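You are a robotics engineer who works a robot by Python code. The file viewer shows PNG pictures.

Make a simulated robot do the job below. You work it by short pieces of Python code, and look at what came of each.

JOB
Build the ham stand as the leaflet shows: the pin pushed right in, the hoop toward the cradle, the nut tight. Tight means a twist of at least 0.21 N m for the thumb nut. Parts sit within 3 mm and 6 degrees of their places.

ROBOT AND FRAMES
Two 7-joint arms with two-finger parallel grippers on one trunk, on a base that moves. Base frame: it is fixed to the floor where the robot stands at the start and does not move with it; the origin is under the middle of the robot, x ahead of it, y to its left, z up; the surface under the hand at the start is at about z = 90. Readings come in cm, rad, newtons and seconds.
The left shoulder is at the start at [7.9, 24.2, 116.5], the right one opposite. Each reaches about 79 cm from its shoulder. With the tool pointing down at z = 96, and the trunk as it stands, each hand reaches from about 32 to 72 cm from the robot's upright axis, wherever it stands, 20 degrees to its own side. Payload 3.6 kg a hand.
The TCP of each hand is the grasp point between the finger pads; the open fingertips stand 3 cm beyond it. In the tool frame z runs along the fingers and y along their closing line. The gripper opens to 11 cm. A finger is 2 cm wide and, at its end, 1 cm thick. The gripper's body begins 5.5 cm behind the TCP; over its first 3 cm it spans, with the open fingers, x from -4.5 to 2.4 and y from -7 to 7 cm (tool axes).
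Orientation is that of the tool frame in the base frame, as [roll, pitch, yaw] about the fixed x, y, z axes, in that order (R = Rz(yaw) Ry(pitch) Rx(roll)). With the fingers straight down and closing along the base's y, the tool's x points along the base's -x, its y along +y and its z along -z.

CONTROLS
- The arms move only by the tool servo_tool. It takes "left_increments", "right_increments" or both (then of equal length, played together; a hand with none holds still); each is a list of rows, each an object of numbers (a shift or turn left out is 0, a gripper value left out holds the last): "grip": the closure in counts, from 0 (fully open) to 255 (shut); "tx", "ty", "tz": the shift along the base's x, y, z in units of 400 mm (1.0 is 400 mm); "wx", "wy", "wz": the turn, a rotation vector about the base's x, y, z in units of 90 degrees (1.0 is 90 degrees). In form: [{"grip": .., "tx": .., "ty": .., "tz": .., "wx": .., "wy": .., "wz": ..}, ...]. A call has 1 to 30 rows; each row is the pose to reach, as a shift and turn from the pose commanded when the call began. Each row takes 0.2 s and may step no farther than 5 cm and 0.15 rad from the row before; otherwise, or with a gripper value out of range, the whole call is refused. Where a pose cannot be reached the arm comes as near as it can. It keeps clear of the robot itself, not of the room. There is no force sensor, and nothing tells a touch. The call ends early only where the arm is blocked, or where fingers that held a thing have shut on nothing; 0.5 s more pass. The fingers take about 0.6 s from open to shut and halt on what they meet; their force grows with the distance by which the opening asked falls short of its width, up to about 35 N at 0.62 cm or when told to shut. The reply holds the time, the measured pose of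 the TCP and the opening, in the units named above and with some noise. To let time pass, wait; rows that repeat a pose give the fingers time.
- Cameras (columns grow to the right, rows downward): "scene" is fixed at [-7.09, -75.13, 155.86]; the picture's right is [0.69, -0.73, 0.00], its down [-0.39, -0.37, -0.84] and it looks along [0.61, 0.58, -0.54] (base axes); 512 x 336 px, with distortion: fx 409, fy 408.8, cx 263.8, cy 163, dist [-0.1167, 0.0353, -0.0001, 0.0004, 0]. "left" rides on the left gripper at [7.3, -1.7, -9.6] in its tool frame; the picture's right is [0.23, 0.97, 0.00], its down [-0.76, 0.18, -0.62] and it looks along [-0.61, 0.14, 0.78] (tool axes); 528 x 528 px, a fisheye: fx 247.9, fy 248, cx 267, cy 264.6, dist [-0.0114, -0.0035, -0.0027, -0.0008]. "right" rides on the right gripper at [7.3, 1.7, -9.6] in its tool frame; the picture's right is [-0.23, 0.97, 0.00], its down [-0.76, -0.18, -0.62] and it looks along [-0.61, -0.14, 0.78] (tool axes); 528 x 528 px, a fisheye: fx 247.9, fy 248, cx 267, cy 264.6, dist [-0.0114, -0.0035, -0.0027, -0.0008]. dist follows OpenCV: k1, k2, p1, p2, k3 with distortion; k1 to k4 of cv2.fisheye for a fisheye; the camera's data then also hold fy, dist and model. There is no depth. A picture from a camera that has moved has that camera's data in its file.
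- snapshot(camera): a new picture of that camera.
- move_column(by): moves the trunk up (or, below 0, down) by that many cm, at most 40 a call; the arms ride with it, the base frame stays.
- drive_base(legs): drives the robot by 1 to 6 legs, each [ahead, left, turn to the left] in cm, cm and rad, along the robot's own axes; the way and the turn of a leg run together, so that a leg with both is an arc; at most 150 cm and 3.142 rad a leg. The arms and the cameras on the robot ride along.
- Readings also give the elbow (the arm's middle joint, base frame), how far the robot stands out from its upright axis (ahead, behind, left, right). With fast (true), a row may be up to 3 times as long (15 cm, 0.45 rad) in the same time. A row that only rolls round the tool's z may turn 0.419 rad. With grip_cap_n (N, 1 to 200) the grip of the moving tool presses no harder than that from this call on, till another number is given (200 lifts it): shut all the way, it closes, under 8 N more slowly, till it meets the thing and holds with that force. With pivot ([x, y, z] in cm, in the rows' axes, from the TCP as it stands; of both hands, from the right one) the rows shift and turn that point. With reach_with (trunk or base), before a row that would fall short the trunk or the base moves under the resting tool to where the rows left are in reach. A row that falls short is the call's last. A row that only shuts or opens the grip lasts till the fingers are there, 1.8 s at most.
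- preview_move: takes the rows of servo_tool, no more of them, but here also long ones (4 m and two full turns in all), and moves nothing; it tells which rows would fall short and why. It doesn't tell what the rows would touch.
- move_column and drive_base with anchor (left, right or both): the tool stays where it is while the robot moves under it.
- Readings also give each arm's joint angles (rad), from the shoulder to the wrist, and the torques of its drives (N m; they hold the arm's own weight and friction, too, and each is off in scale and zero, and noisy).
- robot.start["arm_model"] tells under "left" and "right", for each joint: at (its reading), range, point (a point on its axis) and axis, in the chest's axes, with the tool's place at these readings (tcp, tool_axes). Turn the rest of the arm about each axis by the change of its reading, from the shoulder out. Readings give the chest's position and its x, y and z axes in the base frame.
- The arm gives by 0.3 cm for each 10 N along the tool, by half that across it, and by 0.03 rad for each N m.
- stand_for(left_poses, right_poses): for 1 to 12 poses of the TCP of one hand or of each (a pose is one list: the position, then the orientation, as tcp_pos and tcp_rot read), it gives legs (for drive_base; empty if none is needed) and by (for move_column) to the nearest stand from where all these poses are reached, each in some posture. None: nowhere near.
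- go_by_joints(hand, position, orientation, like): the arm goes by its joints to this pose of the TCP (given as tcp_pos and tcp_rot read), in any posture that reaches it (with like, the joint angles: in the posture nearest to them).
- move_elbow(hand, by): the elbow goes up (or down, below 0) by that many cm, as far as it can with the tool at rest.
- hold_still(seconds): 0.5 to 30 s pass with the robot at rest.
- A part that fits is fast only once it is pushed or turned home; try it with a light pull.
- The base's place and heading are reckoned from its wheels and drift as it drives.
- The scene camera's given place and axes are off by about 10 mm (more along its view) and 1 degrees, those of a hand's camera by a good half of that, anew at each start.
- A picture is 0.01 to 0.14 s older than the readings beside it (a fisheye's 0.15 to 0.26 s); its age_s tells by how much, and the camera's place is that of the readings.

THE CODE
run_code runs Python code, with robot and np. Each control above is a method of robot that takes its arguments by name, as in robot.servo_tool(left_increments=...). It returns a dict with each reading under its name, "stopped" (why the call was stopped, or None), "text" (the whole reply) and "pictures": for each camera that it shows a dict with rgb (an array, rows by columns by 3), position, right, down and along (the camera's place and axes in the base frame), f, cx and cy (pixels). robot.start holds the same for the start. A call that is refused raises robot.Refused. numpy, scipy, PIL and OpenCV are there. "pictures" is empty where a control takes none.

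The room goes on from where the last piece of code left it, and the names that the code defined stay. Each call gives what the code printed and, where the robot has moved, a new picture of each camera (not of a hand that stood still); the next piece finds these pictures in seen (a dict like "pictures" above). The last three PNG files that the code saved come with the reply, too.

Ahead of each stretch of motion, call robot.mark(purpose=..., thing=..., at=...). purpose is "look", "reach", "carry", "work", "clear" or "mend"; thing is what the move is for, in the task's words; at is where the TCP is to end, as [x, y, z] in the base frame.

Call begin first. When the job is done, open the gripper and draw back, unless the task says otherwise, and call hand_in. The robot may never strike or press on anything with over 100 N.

Request:
begin()

```text
The code runs in /workdir/runs/start0.
t: 0.0
left_tcp_pos: [34.91, -0.7, 118.84]
left_tcp_rot: [-3.141, 0.001, -3.141]
left_finger_gap: 11.0
left_joint angles: [2.388, 0.216, -1.548, 1.773, 2.861, -1.948, 2.21]
left_joint torques: [10.32, 2.19, 6.1, -3.37, 0.07, 0.13, 0.08]
left_elbow: [32.45, 27.91, 135.64]
right_tcp_pos: [33.97, -45.87, 119.73]
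right_tcp_rot: [3.141, 0.0, 3.141]
right_finger_gap: 11.0
right_joint angles: [2.059, -0.241, 1.147, 1.868, 0.115, 2.496, 0.379]
right_joint torques: [13.33, -1.51, -5.18, -0.97, 0.02, -0.12, 0.07]
right_elbow: [36.85, -19.31, 127.37]
trunk travel left (down, up): [-28.1, 48.2]
robot x, y, heading: [-0.19, -0.13, 0.003]
stands out: [43.7, 29.9, 33.0, 52.8]
chest position: [6.05, -0.0, 116.83]
chest axes: [[0.9862, 0.0, -0.1655], [0.0, 1.0, 0.0001], [0.1655, -0.0001, 0.9862]]
at 0 s; pictures: scene, right, left
```

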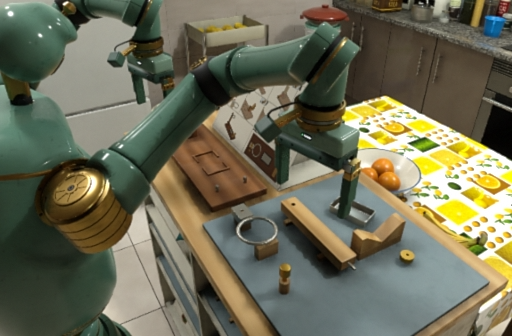

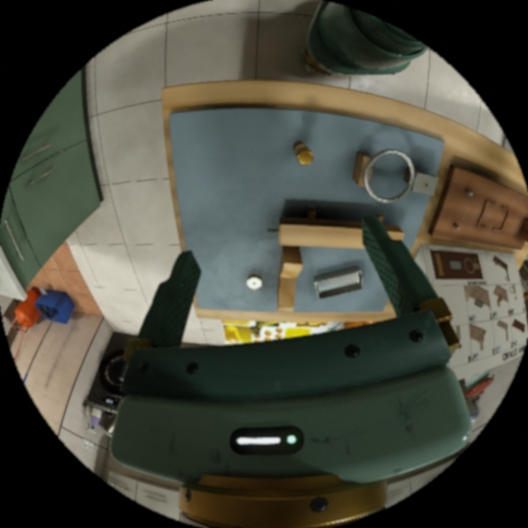

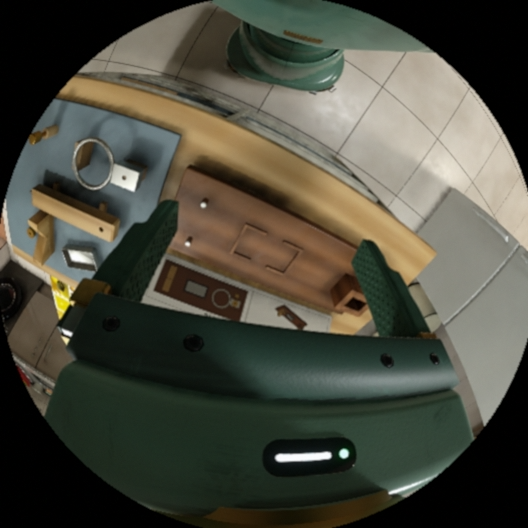

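```python
import cv2, os
from PIL import Image
print(robot.start.keys())
for k,p in robot.start['pictures'].items():
    print(k,{a:(b if a!='rgb' else b.shape) for a,b in p.items()})
print(robot.start['arm_model'])
def up(p,name,box=None,s=3):
    im=p['rgb'] if isinstance(p,dict) else p
    if box: im=im[box[1]:box[3],box[0]:box[2]]
    im=cv2.resize(im,None,fx=s,fy=s,interpolation=cv2.INTER_CUBIC)
    Image.fromarray(im).save(name)
P0=robot.start['pictures']
up(P0['scene'],'a.png',(140,60,512,336),4)
up(P0['right'],'b.png',(150,70,528,400),3.5)
up(P0['left'],'c.png',(0,60,420,360),3.5)
```

```text
dict_keys(['stopped', 'text', 't', 'left_tcp_pos', 'left_tcp_rot', 'left_finger_gap', 'left_joint angles', 'left_joint torques', 'left_elbow', 'right_tcp_pos', 'right_tcp_rot', 'right_finger_gap', 'right_joint angles', 'right_joint torques', 'right_elbow', 'trunk travel left (down, up)', 'robot x, y, heading', 'stands out', 'chest position', 'chest axes', 'pictures', 'arm_model'])
scene {'position': array([ -7.09, -75.13, 155.86]), 'right': array([ 0.6883, -0.7254,  0.    ]), 'down': array([-0.394 , -0.3739, -0.8396]), 'along': array([ 0.6091,  0.5779, -0.5432]), 'f': 409.0, 'cx': 263.8, 'cy': 163.0, 'fy': 408.8, 'dist': array([-1.167e-01,  3.530e-02, -1.000e-04,  4.000e-04,  0.000e+00]), 'model': 'radial', 'age_s': 0.04, 'rgb': (336, 512, 3)}
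right {'position': array([ 26.76, -44.02, 129.27]), 'right': array([ 2.276e-01,  9.737e-01, -2.000e-04]), 'down': array([ 0.7611, -0.1777,  0.6238]), 'along': array([ 0.6074, -0.1422, -0.7815]), 'f': 247.9, 'cx': 267.0, 'cy': 264.6, 'fy': 248.0, 'dist': array([-0.0114, -0.0035, -0.0027, -0.0008]), 'model': 'fisheye', 'age_s': 0.209, 'rgb': (528, 528, 3)}
left {'position': array([ 27.47,  -2.56, 128.48]), 'right': array([-2.294e-01,  9.733e-01, -5.000e-04]), 'down': array([0.7615, 0.1798, 0.6227]), 'along': array([ 0.6062,  0.1424, -0.7824]), 'f': 247.9, 'cx': 267.0, 'cy': 264.6, 'fy': 248.0, 'dist': array([-0.0114, -0.0035, -0.0027, -0.0008]), 'model': 'fisheye', 'age_s': 0.189, 'rgb': (528, 528, 3)}
{'left': {'at': [2.38709, 0.21555, -1.54741, 1.77413, 2.8599, -1.94709, 2.21011], 'range': [[-1.15192, 2.96706], [-0.40143, 2.56563], [-2.56563, 2.56563], [0.03491, 2.51327], [-2.86234, 2.86234], [-2.86234, 2.86234], [-3.00197, 3.00197]], 'point': [[1.93, 17.38, 0.02], [1.93, 24.18, 0.02], [8.19, 26.19, 6.68], [23.17, 28.01, 22.73], [25.08, 18.83, 25.1], [24.92, -0.74, 25.58], [25.84, -0.74, 20.16]], 'axis': [[0.0, -1.0, 0.0001], [-0.729, 0.0001, 0.6845], [-0.6687, -0.214, -0.7121], [0.7322, -0.0229, -0.6807], [0.0083, 0.9997, -0.0247], [-0.7688, 0.516, 0.3777], [-0.166, 0.0003, 0.9861]], 'slides': [False, False, False, False, False, False, False], 'tcp': [28.08, -0.75, 6.84], 'tool_axes': [[-0.9861, -0.0011, -0.1659], [-0.001, 1.0, -0.0005], [0.166, -0.0003, -0.9861]]}, 'right': {'at': [2.05896, -0.24068, 1.14738, 1.86715, 0.11519, 2.496, 0.37856], 'range': [[-1.15192, 2.96706], [-0.40143, 2.56563], [-2.56563, 2.56563], [0.03491, 2.51327], [-2.86234, 2.86234], [-2.86234, 2.86234], [-3.00197, 3.00197]], 'point': [[1.93, -17.36, 0.02], [1.93, -24.16, 0.02], [9.96, -21.93, 4.29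], [28.68, -19.3, 15.6], [28.76, -27.84, 20.14], [23.83, -45.78, 26.24], [24.75, -45.78, 20.82]], 'axis': [[0.0, -1.0, 0.0001], [0.4694, -0.0001, -0.883], [0.8575, 0.2385, 0.4559], [0.5145, -0.3992, -0.7589], [-0.2514, -0.9164, 0.3116], [0.3984, -0.8047, -0.44], [0.1658, -0.0002, -0.9862]], 'slides': [False, False, False, False, False, False, False], 'tcp': [26.98, -45.78, 7.5], 'tool_axes': [[-0.9862, 0.0, -0.1658], [0.0001, 1.0, -0.0002], [0.1658, -0.0002, -0.9862]]}}
at 0 s; pictures: a.png, b.png, c.png
```

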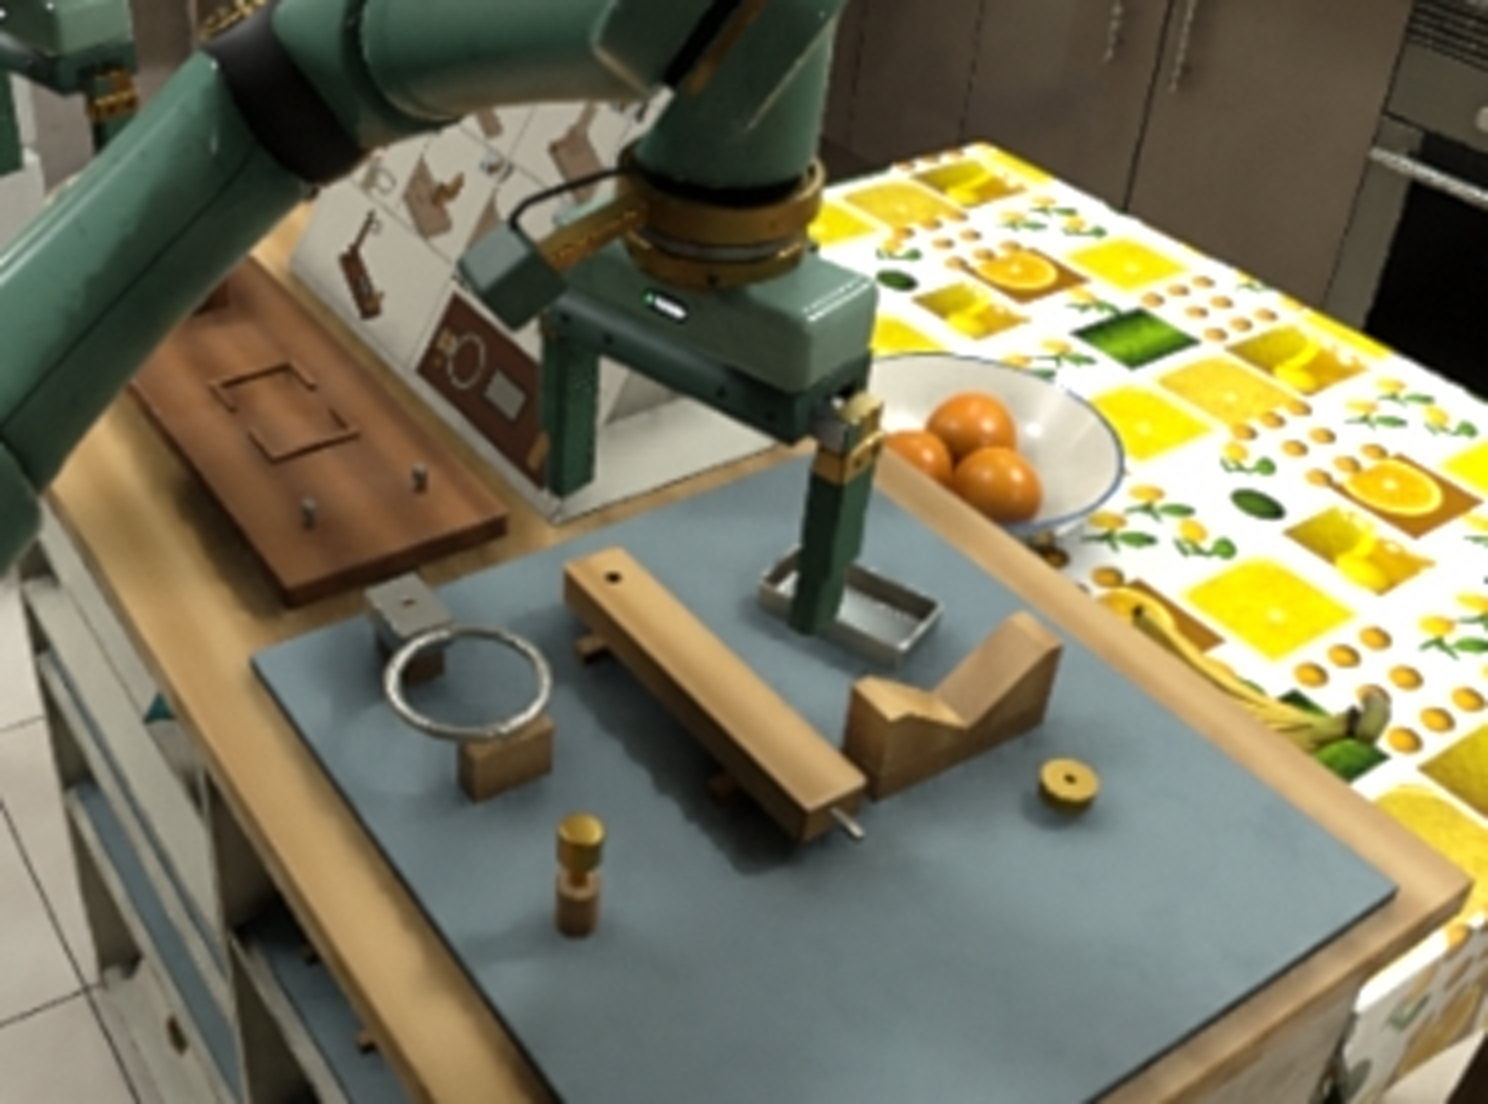

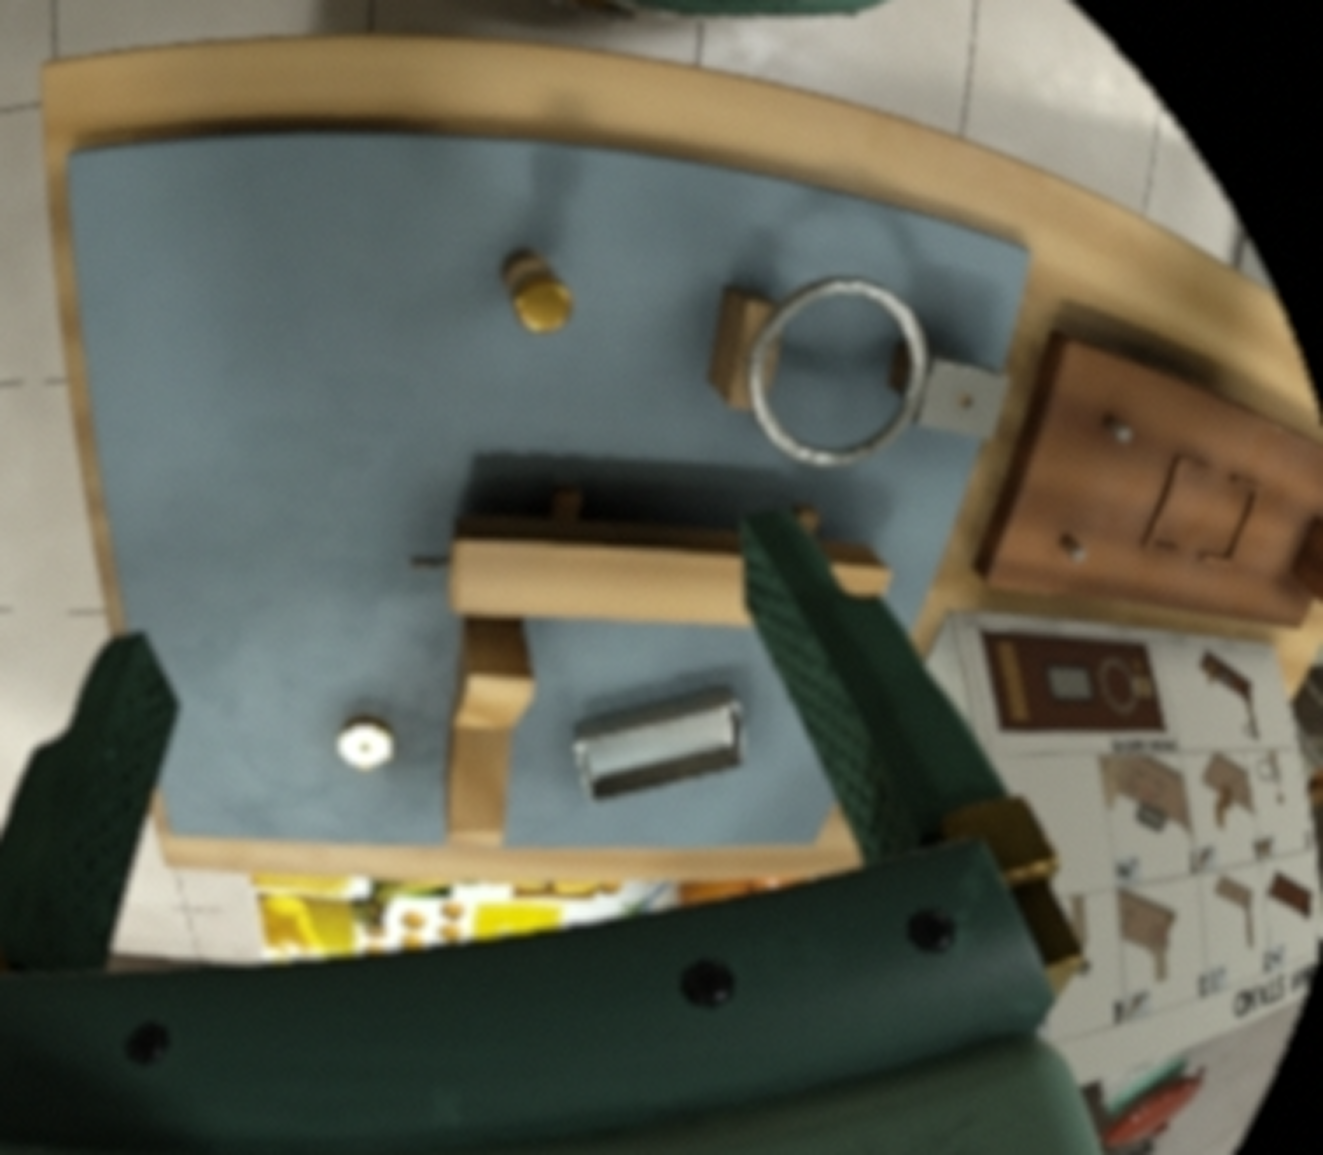

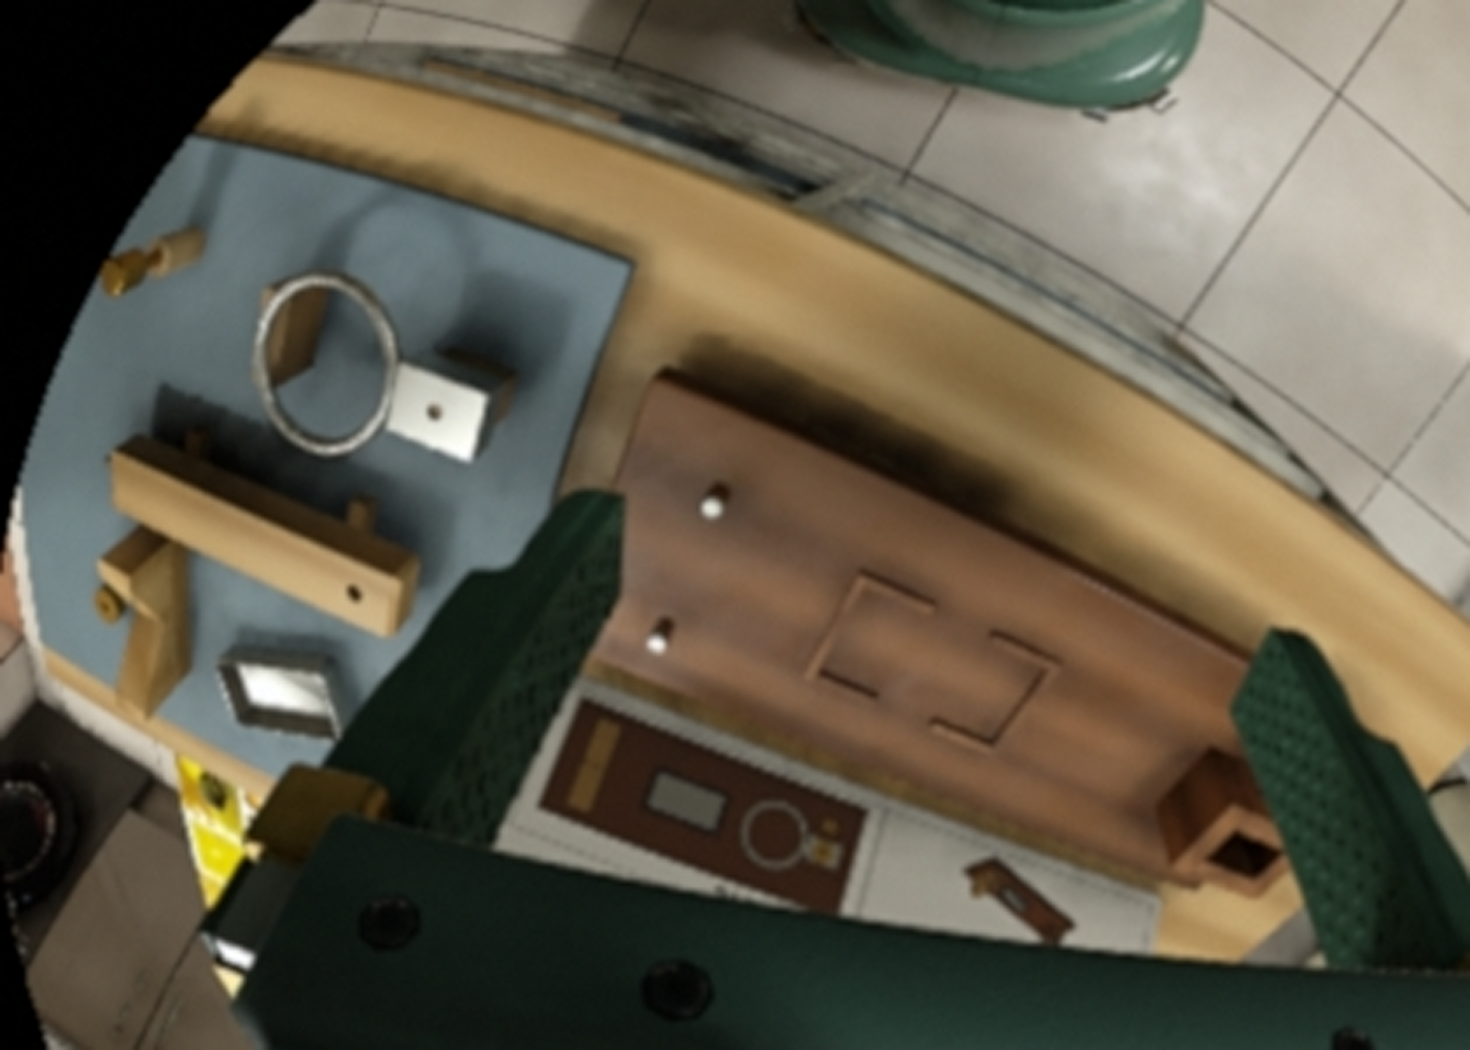

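```python
from scipy.spatial.transform import Rotation as Rot
from scipy.optimize import least_squares
def camR(p): return np.array([p['right'],p['down'],p['along']],float).T  # cam->base
def proj(p,X):
    X=np.asarray(X,float); sh=X.shape[:-1]
    c=(X.reshape(-1,3)-p['position'])@camR(p)
    d=p['dist']
    if p['model']=='fisheye':
        r=np.hypot(c[:,0],c[:,1])+1e-12; th=np.arctan2(r,c[:,2])
        td=th*(1+d[0]*th**2+d[1]*th**4+d[2]*th**6+d[3]*th**8)
        x=td*c[:,0]/r;y=td*c[:,1]/r
    else:
        a=c[:,0]/c[:,2];b=c[:,1]/c[:,2];r2=a*a+b*b
        k=1+d[0]*r2+d[1]*r2**2+d[4]*r2**3
        x=a*k+2*d[2]*a*b+d[3]*(r2+2*a*a);y=b*k+d[2]*(r2+2*b*b)+2*d[3]*a*b
    return np.stack([p['f']*x+p['cx'],p['fy']*y+p['cy']],-1).reshape(sh+(2,))
def ray(p,uv):
    uv=np.asarray(uv,float)
    x=(uv[...,0]-p['cx'])/p['f'];y=(uv[...,1]-p['cy'])/p['fy'];d=p['dist']
    if p['model']=='fisheye':
        td=np.hypot(x,y)+1e-12;th=td.copy()
        for i in range(30): th=td/(1+d[0]*th**2+d[1]*th**4+d[2]*th**6+d[3]*th**8)
        c=np.stack([np.sin(th)*x/td,np.sin(th)*y/td,np.cos(th)],-1)
    else:
        a,b=x.copy(),y.copy()
        for i in range(30):
            r2=a*a+b*b;k=1+d[0]*r2+d[1]*r2**2+d[4]*r2**3
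            a,b=(x-2*d[2]*a*b-d[3]*(r2+2*a*a))/k,(y-d[2]*(r2+2*b*b)-2*d[3]*a*b)/k
        c=np.stack([a,b,np.ones_like(a)],-1);c/=np.linalg.norm(c,axis=-1,keepdims=True)
    return c@camR(p).T
def onz(p,uv,z):
    r=ray(p,uv);t=(z-p['position'][2])/r[...,2]
    return p['position']+r*t[...,None]
def tri(obs):
    A=np.zeros((3,3));b=np.zeros(3)
    for p,uv in obs:
        r=ray(p,uv);M=np.eye(3)-np.outer(r,r);A+=M;b+=M@p['position']
    X=np.linalg.solve(A,b)
    return X,[np.round(proj(p,X)-uv,1) for p,uv in obs]
def sample(p,X):
    uv=proj(p,X).astype(np.float32)
    return cv2.remap(p['rgb'],uv[...,0],uv[...,1],cv2.INTER_CUBIC)
def ortho(p,z,x0,x1,y0,y1,s=20,name=None,grid=5):
    # image: up = +x, left = +y
    xs=x1-(np.arange(int((x1-x0)*s))+.5)/s; ys=y1-(np.arange(int((y1-y0)*s))+.5)/s
    X=np.stack(np.broadcast_arrays(xs[:,None],ys[None,:],np.array(z,float)),-1)
    im=sample(p,X).copy()
    if grid:
        ov=im.copy()
        for x in np.arange(np.ceil(x0/grid)*grid,x1,grid):
            r=int(round((x1-x)*s));cv2.line(ov,(0,r),(im.shape[1],r),(0,255,255),1);cv2.putText(im,'%g'%x,(2,r-2),0,.45,(255,255,0),1);cv2.putText(ov,'%g'%x,(2,r-2),0,.45,(255,255,0),1)
        for y in np.arange(np.ceil(y0/grid)*grid,y1,grid):
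            c=int(round((y1-y)*s));cv2.line(ov,(c,0),(c,im.shape[0]),(0,255,255),1);cv2.putText(im,'%g'%y,(c+2,12),0,.45,(255,255,0),1);cv2.putText(ov,'%g'%y,(c+2,12),0,.45,(255,255,0),1)
        im=cv2.addWeighted(im,.75,ov,.25,0)
    if name: Image.fromarray(im).save(name)
    return im
def persp(p,target,fov=50,n=1000,name=None,upv=(0,0,1)):
    a=np.array(target,float)-p['position'];a/=np.linalg.norm(a)
    r=np.cross(a,upv);r/=np.linalg.norm(r);d=np.cross(a,r)
    f=n/2/np.tan(np.radians(fov/2));g=(np.arange(n)-n/2+.5)/f
    X=p['position']+10*(a+g[None,:,None]*r+g[:,None,None]*d)
    im=sample(p,X)
    if name: Image.fromarray(im).save(name)
    return dict(rgb=im,position=p['position'],right=r,down=d,along=a,f=f,fy=f,cx=n/2-.5,cy=n/2-.5,dist=np.zeros(5),model='radial')
def snap(cam,n=4):
    rs=[robot.snapshot(camera=cam) for i in range(n)]
    ps=[r['pictures'][cam] for r in rs]
    p=dict(ps[-1]);p['rgb']=np.clip(np.mean([q['rgb'].astype(float) for q in ps],0)+.5,0,255).astype(np.uint8)
    for k in ['position','right','down','along']: p[k]=np.mean([q[k] for q in ps],0)
    p['cam']=cam
    p['rs']=[{k:v for k,v in r.items() if k!='pictures'} for r in rs]
    return p
np.set_printoptions(precision=3,suppress=True,linewidth=160)
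S0=snap('scene',6);R0=snap('right',6);L0=snap('left',6)
print(R0['rs'][0])
print([R0['position'],L0['position']])
persp(R0,[60,-10,100],60,name='a.png')
ortho(R0,90,15,80,-75,10,s=16,name='b.png')
ortho(L0,90,15,80,-50,35,s=16,name='c.png');
```

```text
{'stopped': None, 'text': 'taken', 'taken': ''}
[array([ 26.76, -44.02, 129.27]), array([ 27.47,  -2.56, 128.48])]
at 0 s; pictures: a.png, b.png, c.png
```

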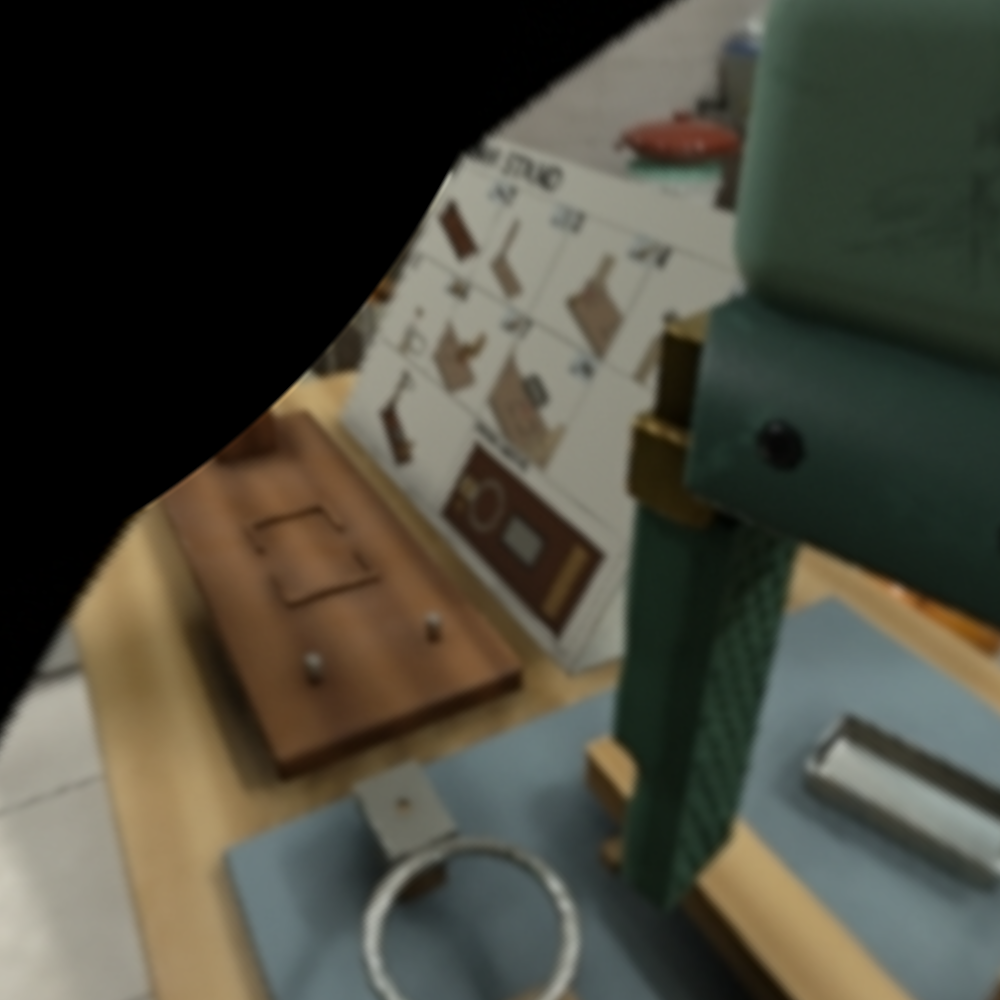

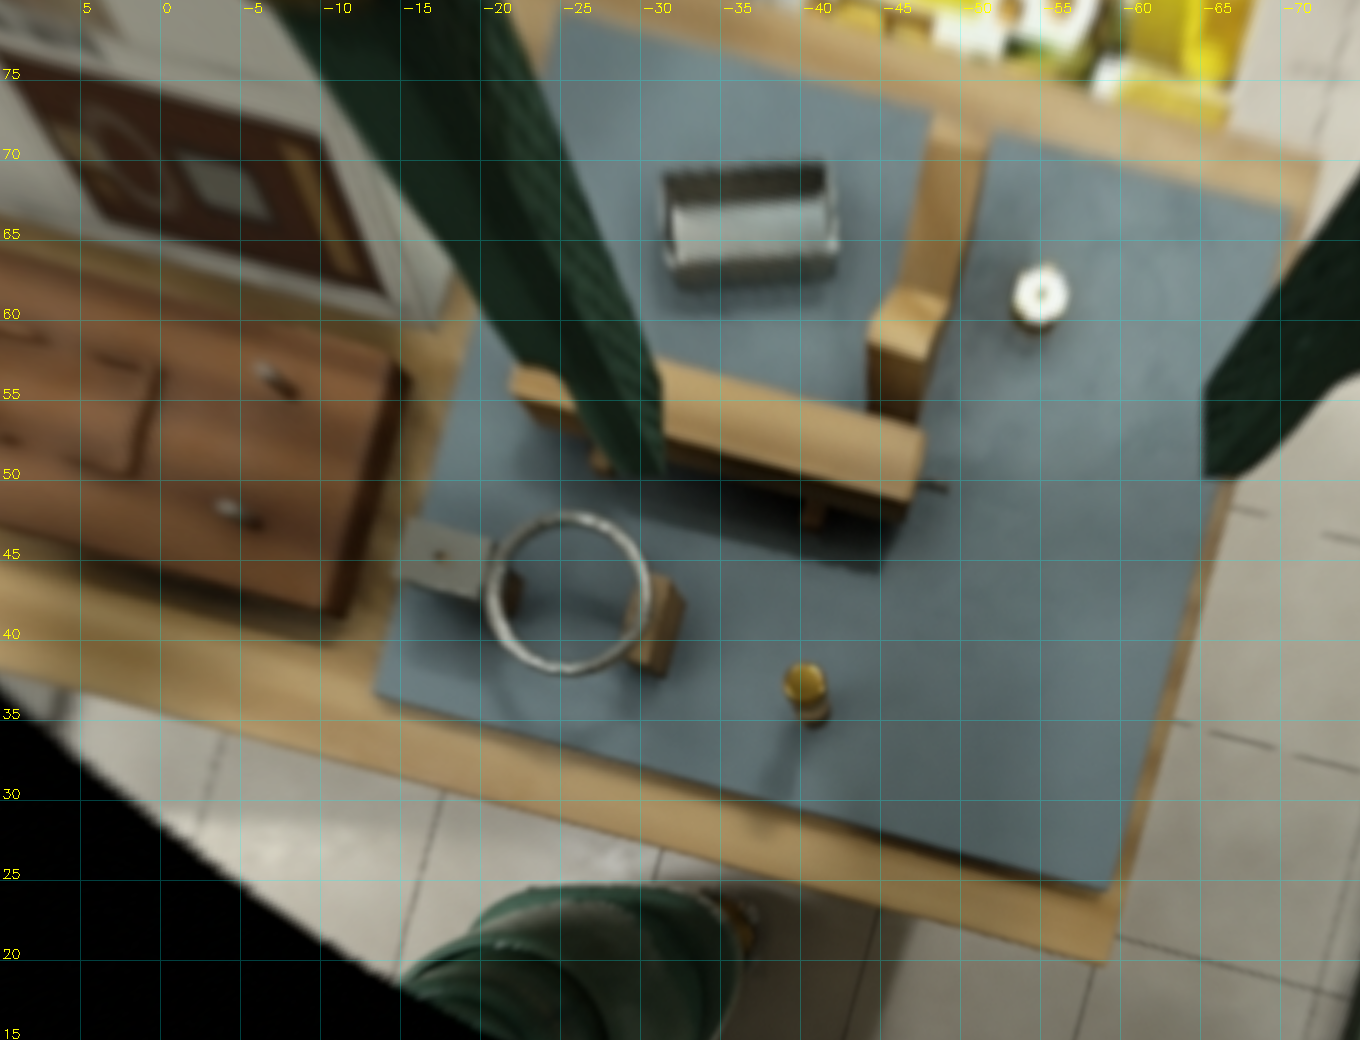

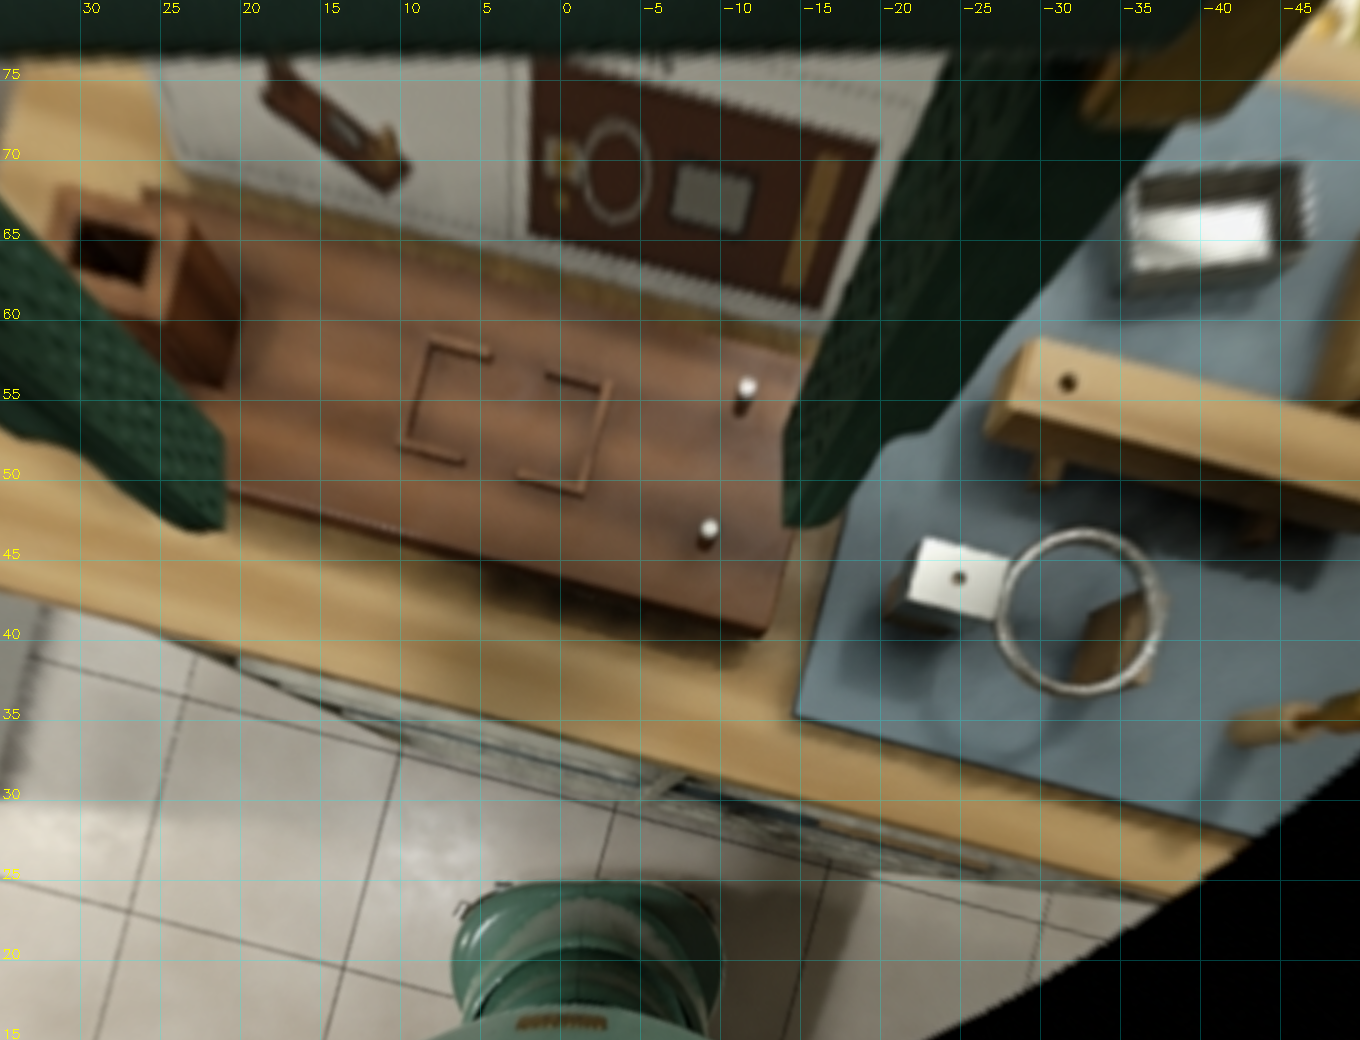

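```python
def uR(x,y): return np.array([150+(x+.5)/3.5-.5,70+(y+.5)/3.5-.5])
def uL(x,y): return np.array([0+(x+.5)/3.5-.5,60+(y+.5)/3.5-.5])
def uS(x,y): return np.array([140+(x+.5)/4-.5,60+(y+.5)/4-.5])
pts={'hoophole':[(R0,uR(965,401)),(L0,uL(434,411)),(S0,uS(407,602))],
'matcorner':[(R0,uR(1029,248)),(L0,uL(635,264)),(S0,uS(252,660))],
'boardcorner':[(R0,uR(1067,341)),(L0,uL(658,378)),(S0,uS(288,587))],
'dowel1':[(R0,uR(1122,432)),(L0,uL(711,507)),(S0,uS(308,505))],
'dowel2':[(R0,uR(1078,552)),(L0,uL(657,642)),(S0,uS(419,470))],
'posthole':[(L0,uL(354,593)),(S0,uS(613,577))],
'nut':[(R0,uR(365,746)),(L0,uL(104,604)),(S0,uS(1069,778))],
'pintop':[(R0,uR(545,309)),(S0,uS(581,829))],
'studtip':[(R0,uR(412,560)),(S0,uS(860,835))],
}
for k,o in pts.items():
    print(k,*tri(o))
    if len(o)==3: print('   RL',*tri(o[:2]))
V=persp(R0,[60,-10,100],60)
for uv in [(570,670),(340,415)]: print(onz(V,uv,90))
A=onz(V,(570,670),90);B=onz(V,(340,415),90)
up(S0,'a.png',(180,60,340,200),7)
import inspect
print([m for m in dir(robot) if not m.startswith('_')])
```

```text
hoophole [ 41.845 -21.632  96.046] [array([ 0.4, -2.8]), array([-1.1,  3.7]), array([-0. ,  0.7])]
   RL [ 41.853 -21.677  95.869] [array([-0.4, -3.1]), array([-0.7,  3.3])]
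matcorner [ 35.747 -14.278  91.114] [array([-0.1, -2.6]), array([-1.4,  4.1]), array([-0.6,  0.5])]
   RL [ 35.675 -14.239  91.013] [array([-0.2, -3.1]), array([-0.9,  3.6])]
boardcorner [ 40.528 -12.232  92.519] [array([ 0.7, -2.4]), array([-1.5,  4.3]), array([-0.3,  1.1])]
   RL [ 40.511 -12.231  92.198] [array([-0.3, -3.1]), array([-0.9,  3.6])]
dowel1 [45.371 -8.742 94.389] [array([ 0.7, -1.7]), array([-1.3,  3.7]), array([-0.2,  1.2])]
   RL [45.383 -8.733 94.074] [array([-0.3, -2.4]), array([-0.8,  2.9])]
dowel2 [ 53.092 -10.801  94.286] [array([ 0., -1.]), array([-0.8,  2.6]), array([-0.5,  0.9])]
   RL [ 53.028 -10.78   94.147] [array([-0.2, -1.6]), array([-0.5,  1.9])]
posthole [ 52.448 -27.936  95.184] [array([-0.3,  1.1]), array([-0.5,  0.7])]
nut [ 58.508 -54.707  93.097] [array([-2.9, -0.6]), array([0.8, 0.6]), array([-1.3, -1.4])]
   RL [ 57.835 -53.911  93.955] [array([-0.1, -0.7]), array([-0.1,  0.6])]
pintop [ 35.369 -40.754  96.974] [array([ 0.9, -1.6]), array([ 1.3, -0.2])]
studtip [ 47.743 -48.863  92.664] [array([ 0. , -0.2]), array([ 0.2, -0.1])]
[ 59.759 -16.859  90.   ]
[71.212 24.942 90.   ]
['Refused', 'start']
at 0 s; pictures: a.png
```

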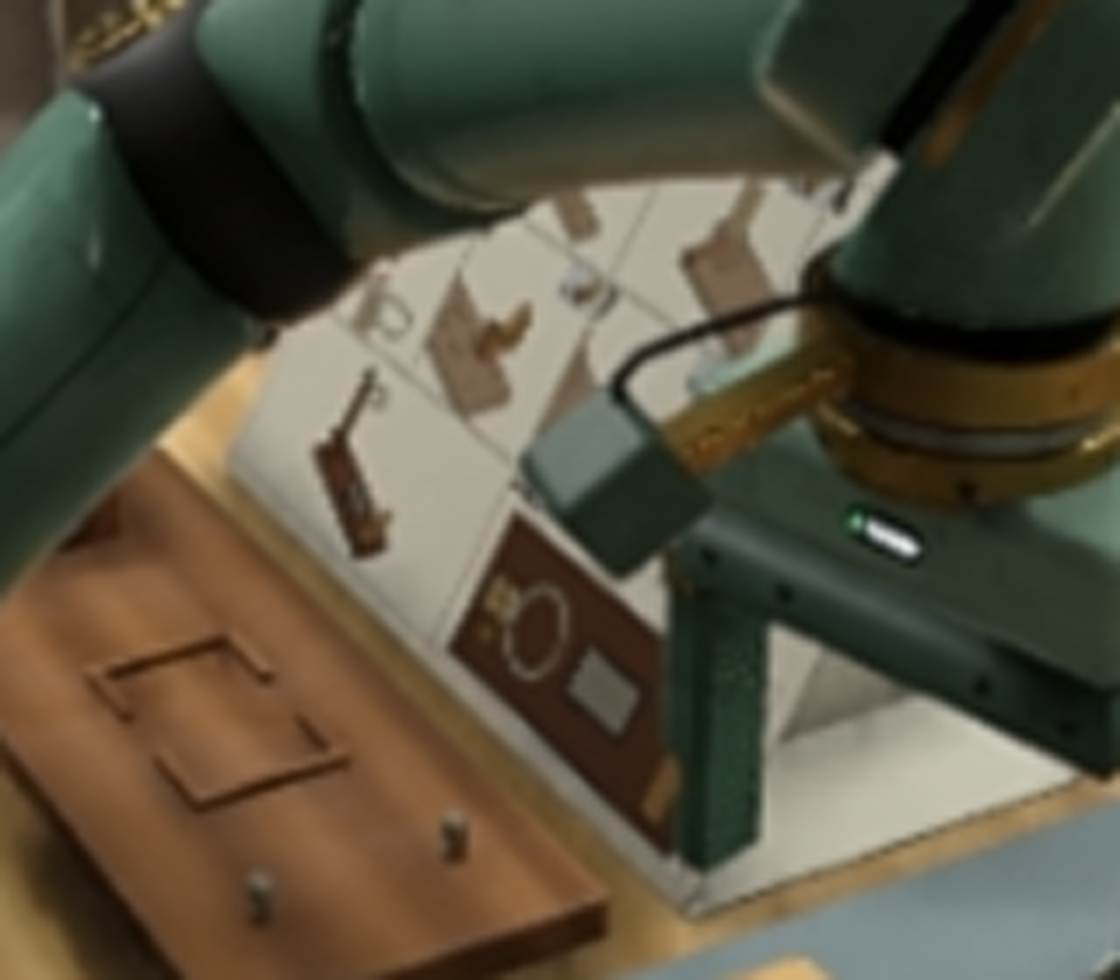

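```python
n_=(B-A)/np.linalg.norm(B-A); r_=ray(V,(470,140)); t_=((B-V['position'])@n_)/(r_@n_); print('leaflet top left',V['position']+t_*r_)
def Rx(d): return Rot.from_euler('x',d,degrees=True).as_matrix()
def Ry(d): return Rot.from_euler('y',d,degrees=True).as_matrix()
def Rz(d): return Rot.from_euler('z',d,degrees=True).as_matrix()
RD=np.diag([-1.,1,-1])
def e2R(e): return Rot.from_euler('xyz',e).as_matrix()
def R2e(R): return Rot.from_matrix(R).as_euler('xyz')
def rv(R): return Rot.from_matrix(R).as_rotvec()
def vR(v): return Rot.from_rotvec(v).as_matrix()
last={k:v for k,v in robot.start.items() if k not in('pictures','arm_model')}
def meas(h,r=None):
    r=r or last
    return np.array(r[h+'_tcp_pos'],float),e2R(r[h+'_tcp_rot'])
cmd={h:meas(h) for h in('left','right')}
def upd(r):
    last.update({k:v for k,v in r.items() if k!='pictures'}); return r
def rows_for(h,poses):
    p0,Q0=cmd[h];out=[]
    for ps in poses:
        p,R=ps[0],ps[1]
        d=(np.array(p)-p0)/40;w=rv(R@Q0.T)/(np.pi/2)
        row=dict(tx=float(d[0]),ty=float(d[1]),tz=float(d[2]),wx=float(w[0]),wy=float(w[1]),wz=float(w[2]))
        if len(ps)>2 and ps[2] is not None: row['grip']=float(ps[2])
        out.append(row)
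    return out
def gcount(gap): return float(np.clip(255*(1-gap/11.),0,255))
def path(h,wps,v=4.0,w=0.125,start=None,blend=4.0,ease=True,grip=None):
    """smooth rows through waypoints (p,R); corners are rounded"""
    W=[start or cmd[h]]+[(np.array(p,float),R) for p,R in wps]
    L=[max(np.linalg.norm(b[0]-a[0])/v,np.linalg.norm(rv(b[1]@a[1].T))/w,1e-6) for a,b in zip(W,W[1:])]
    T=np.r_[0,np.cumsum(L)]
    def lin(t):
        i=min(max(np.searchsorted(T,t,side='right')-1,0),len(L)-1);s=(t-T[i])/L[i]
        a,b=W[i],W[i+1]
        return a[0]+s*(b[0]-a[0]),vR(s*rv(b[1]@a[1].T))@a[1]
    def mix(a,b,s): return a[0]+s*(b[0]-a[0]),vR(s*rv(b[1]@a[1].T))@a[1]
    def f(t):
        for i in range(1,len(L)):
            bl=min(blend/v,L[i-1]/2,L[i]/2)
            if bl>0 and abs(t-T[i])<bl:
                s=(t-T[i]+bl)/(2*bl)
                return mix(mix(lin(T[i]-bl),W[i],s),mix(W[i],lin(T[i]+bl),s),s)
        return lin(t)
    n=int(np.ceil(T[-1]))
    if ease and T[-1]>1:
        n=int(np.ceil(T[-1]+1));wt=np.ones(n);wt[0]=wt[-1]=.5
    else: wt=np.ones(max(n,1))
    ts=np.cumsum(wt)/wt.sum()*T[-1]
    return [f(t)+(grip,) for t in ts]
def show(r=None):
    r=r or last
    print('t',r['t'],'stopped',r['stopped'],'base',r['robot x, y, heading'],'chest',r['chest position'])
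    for h in('left','right'):
        p,R=meas(h,r)
        print(h,p,'err',p-cmd[h][0],'rerr',np.degrees(rv(R@cmd[h][1].T)).round(2),'gap',r[h+'_finger_gap'],'\n   q',r[h+'_joint angles'],'tau',r[h+'_joint torques'],'elbow',r[h+'_elbow'])
def play(left=None,right=None,quiet=False,**kw):
    PP={h:list(x) for h,x in(('left',left),('right',right)) if x}
    n=max(len(x) for x in PP.values())
    for h in PP: PP[h]+= [PP[h][-1]]*(n-len(PP[h]))
    for i in range(0,n,30):
        a={h+'_increments':rows_for(h,PP[h][i:i+30]) for h in PP}
        r=upd(robot.servo_tool(**a,**kw))
        if r['stopped']:
            print('STOPPED',r['text'])
            for h in PP: cmd[h]=meas(h)
            break
        for h in PP: cmd[h]=tuple(PP[h][i:i+30][-1][:2])
    if not quiet: show()
    return r
def prev(left=None,right=None):
    a={h+'_increments':rows_for(h,x) for h,x in(('left',left),('right',right)) if x}
    r=robot.preview_move(**a);print(r['text']);return r
AM=robot.start['arm_model']
def chest(r=None):
    r=r or last
    return np.array(r['chest position'],float),np.array(r['chest axes'],float).T
def fk(h,q,ch=None,full=False):
    m=AM[h];R=np.eye(3);t=np.zeros(3);P=[];Ax=[]
    cp,cR=ch or chest()
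    for i in range(7):
        a=np.array(m['axis'][i]);a=a/np.linalg.norm(a);p=np.array(m['point'][i])
        P.append(cp+cR@(R@p+t));Ax.append(cR@R@a)
        th=q[i]-m['at'][i];K=np.array([[0,-a[2],a[1]],[a[2],0,-a[0]],[-a[1],a[0],0]])
        Ri=np.eye(3)+np.sin(th)*K+(1-np.cos(th))*K@K
        t=t+R@(p-Ri@p);R=R@Ri
    p=cp+cR@(R@np.array(m['tcp'])+t);Q=cR@R@np.array(m['tool_axes']).T
    return (p,Q,np.array(P),np.array(Ax)) if full else (p,Q)
for h in cmd: print(fk(h,last[h+'_joint angles'],full=True))
Rlook=Rz(-16)@Ry(-37)@RD
prev(left=[([59,5,125],Rlook)])
```

```text
leaflet top left [ 86.209  20.833 115.242]
(array([ 34.904,  -0.729, 118.965]), array([[-1.   , -0.002,  0.001],
       [-0.002,  1.   , -0.   ],
       [-0.001, -0.   , -1.   ]]), array([[  7.957,  17.38 , 116.532],
       [  7.957,  24.18 , 116.533],
       [ 15.227,  26.193, 122.071],
       [ 32.645,  28.022, 135.435],
       [ 34.934,  18.846, 137.461],
       [ 34.886,  -0.724, 137.969],
       [ 34.897,  -0.722, 132.471]]), array([[ 0.   , -1.   , -0.   ],
       [-0.606,  0.   ,  0.795],
       [-0.777, -0.214, -0.592],
       [ 0.61 , -0.022, -0.792],
       [ 0.003,  1.   , -0.026],
       [-0.696,  0.515,  0.5  ],
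       [-0.001,  0.   ,  1.   ]]))
(array([ 33.883, -45.769, 119.76 ]), array([[-1.   ,  0.001,  0.001],
       [ 0.001,  1.   , -0.   ],
       [-0.001, -0.   , -1.   ]]), array([[  7.957, -17.36 , 116.529],
       [  7.957, -24.16 , 116.528],
       [ 16.582, -21.928, 119.41 ],
       [ 36.914, -19.291, 127.468],
       [ 37.737, -27.832, 131.933],
       [ 33.872, -45.769, 138.763],
       [ 33.884, -45.769, 133.266]]), array([[ 0.   , -1.   , -0.   ],
       [ 0.317, -0.   , -0.948],
       [ 0.921,  0.239,  0.308],
       [ 0.382, -0.399, -0.833],
       [-0.197, -0.916,  0.349],
       [ 0.32 , -0.805, -0.5  ],
       [ 0.001, -0.   , -1.   ]]))
every row is in reach
at 0 s; pictures: scene
```

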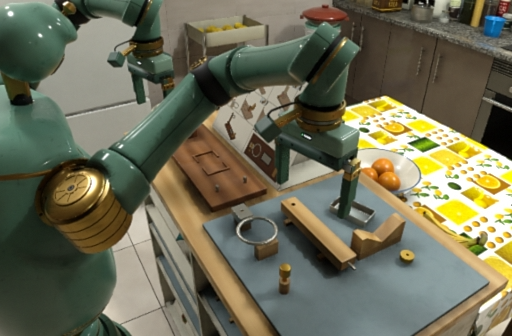

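```python
Rlook=Rz(-16)@Ry(-44)@RD
pl=np.array([50.5,8,121])-Rlook@np.array([7.3,-1.7,-9.6]);print(pl)
robot.mark(purpose='look',thing='leaflet',at=pl.tolist())
r=play(left=path('left',[(pl,Rlook)]))
print(r['text'])
L1=snap('left',8)
persp(L1,[73,2,102.5],80,1400,name='a.png');
```

```text
[ 62.427   6.349 119.165]
t 2.5 stopped None base [-0.19, -0.13, 0.003] chest [6.04, -0.02, 116.94]
left [ 62.37   6.22 119.17] err [-0.057 -0.129  0.005] rerr [0.21 0.18 0.07] gap 11.0 
   q [1.916, 0.403, -1.297, 1.541, 1.667, -1.7, 1.368] tau [13.64, 0.55, 7.25, -0.61, -0.37, 0.34, 0.13] elbow [37.21, 33.73, 122.81]
right [ 33.96 -45.88 119.72] err [-0.01 -0.01 -0.01] rerr [0. 0. 0.] gap 11.0 
   q [2.056, -0.241, 1.147, 1.868, 0.117, 2.496, 0.379] tau [12.93, -1.64, -5.18, -0.89, 0.02, -0.12, 0.07] elbow [36.85, -19.31, 127.37]
t: 2.5
left_tcp_pos: [62.37, 6.22, 119.17]
left_tcp_rot: [3.138, 0.764, 2.861]
left_finger_gap: 11.0
left_joint angles: [1.916, 0.403, -1.297, 1.541, 1.667, -1.7, 1.368]
left_joint torques: [13.64, 0.55, 7.25, -0.61, -0.37, 0.34, 0.13]
left_elbow: [37.21, 33.73, 122.81]
right_tcp_pos: [33.96, -45.88, 119.72]
right_tcp_rot: [3.141, 0.0, 3.141]
right_finger_gap: 11.0
right_joint angles: [2.056, -0.241, 1.147, 1.868, 0.117, 2.496, 0.379]
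right_joint torques: [12.93, -1.64, -5.18, -0.89, 0.02, -0.12, 0.07]
right_elbow: [36.85, -19.31, 127.37]
left joints allow a turn about the tool's z of: [4.363, -1.571]
trunk travel left (down, up): [-28.1, 48.2]
robot x, y, heading: [-0.19, -0.13, 0.003]
stands out: [66.9, 29.9, 40.9, 52.8]
chest position: [6.04, -0.02, 116.94]
chest axes: [[0.9863, 0.0, -0.1649], [0.0, 1.0, 0.0001], [0.1649, -0.0001, 0.9863]]
at 2 s; pictures: scene, left, a.png
```

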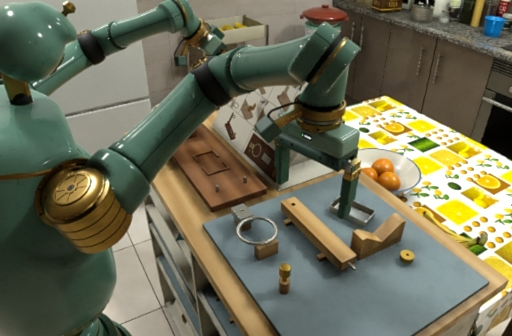

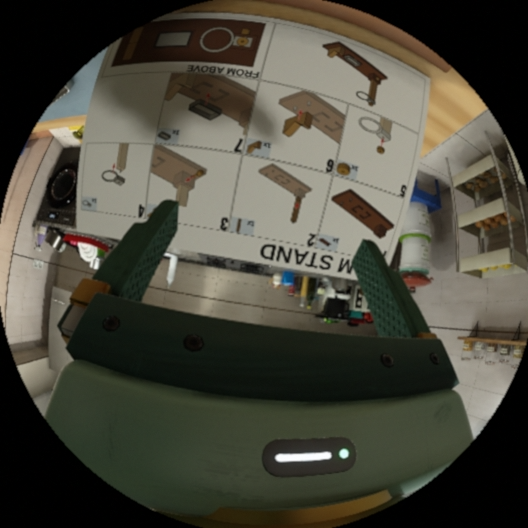

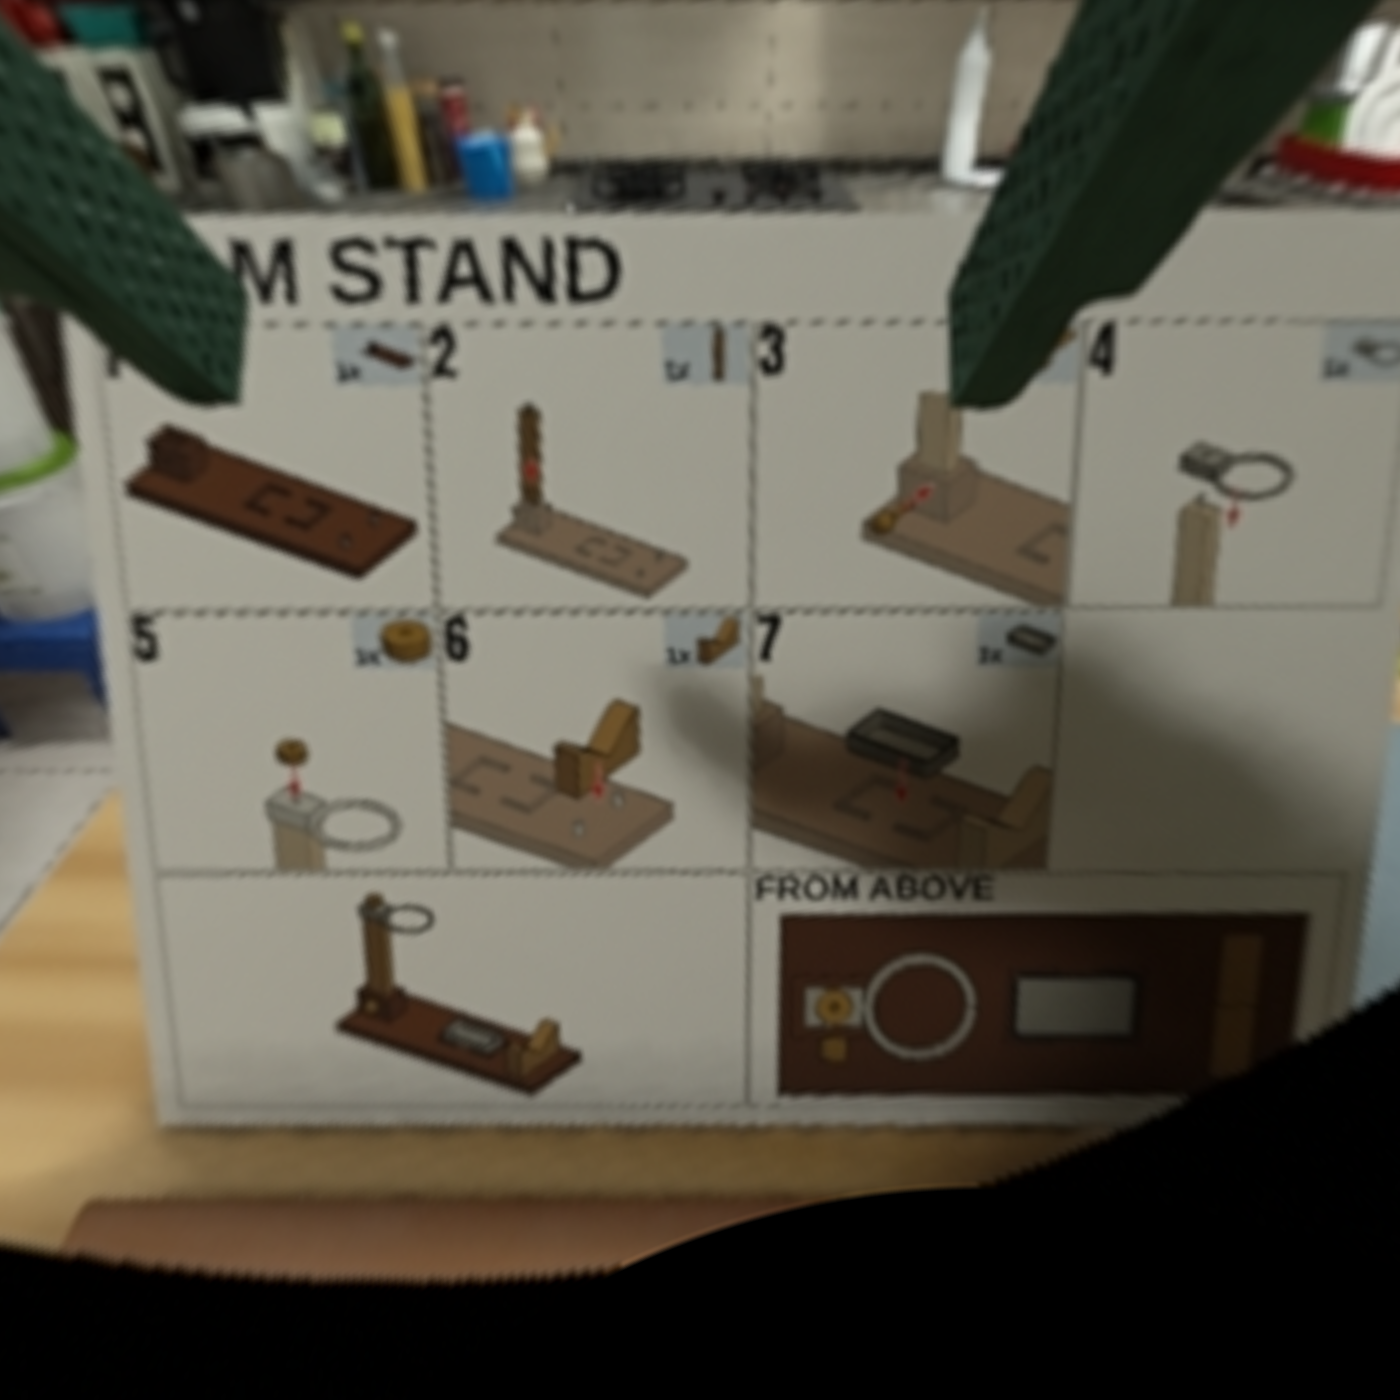

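```python
V1=persp(L1,[73,2,102.5],80,1400)
def gam(im,g=.7): return (255*(im/255.)**g).astype(np.uint8)
def sharp(im,s=3,a=1.0):
    f=im.astype(np.float32);return np.clip(f+a*(f-cv2.GaussianBlur(f,(0,0),s)),0,255).astype(np.uint8)
def tile(ims,name,nc=3):
    ims=[i['rgb'] if isinstance(i,dict) else i for i in ims]
    while len(ims)%nc: ims.append(np.zeros_like(ims[0]))
    Image.fromarray(np.vstack([np.hstack(ims[i:i+nc]) for i in range(0,len(ims),nc)])).save(name)
tile([sharp(gam(persp(L1,L1['position']+ray(V1,uv),f,500)['rgb']),8) for uv,f in[((560,490),18),((930,480),14),((1230,500),12),((320,790),14),((590,780),16),((450,990),18)]],'a.png')
tile([gam(persp(p,t,f,500)['rgb']) for p,t,f in[(S0,[41,-25,94],11),(R0,[41,-25,94],28),(L0,[41,-25,94],28),(S0,[35.4,-40.7,94],7),(R0,[35.4,-40.7,94],14),(L0,[35.4,-40.7,94],14)]],'b.png')
tile([gam(persp(p,t,f,500)['rgb'],.55) for p,t,f in[(L0,[57,22,95],20),(R0,[57,22,95],14),(S0,[57,22,95],7),(S0,[50,-37,94],14),(L0,[50,-37,94],28),(S0,[60,-49,93],13)]],'c.png')
```

```text
at 2 s; pictures: a.png, b.png, c.png
```

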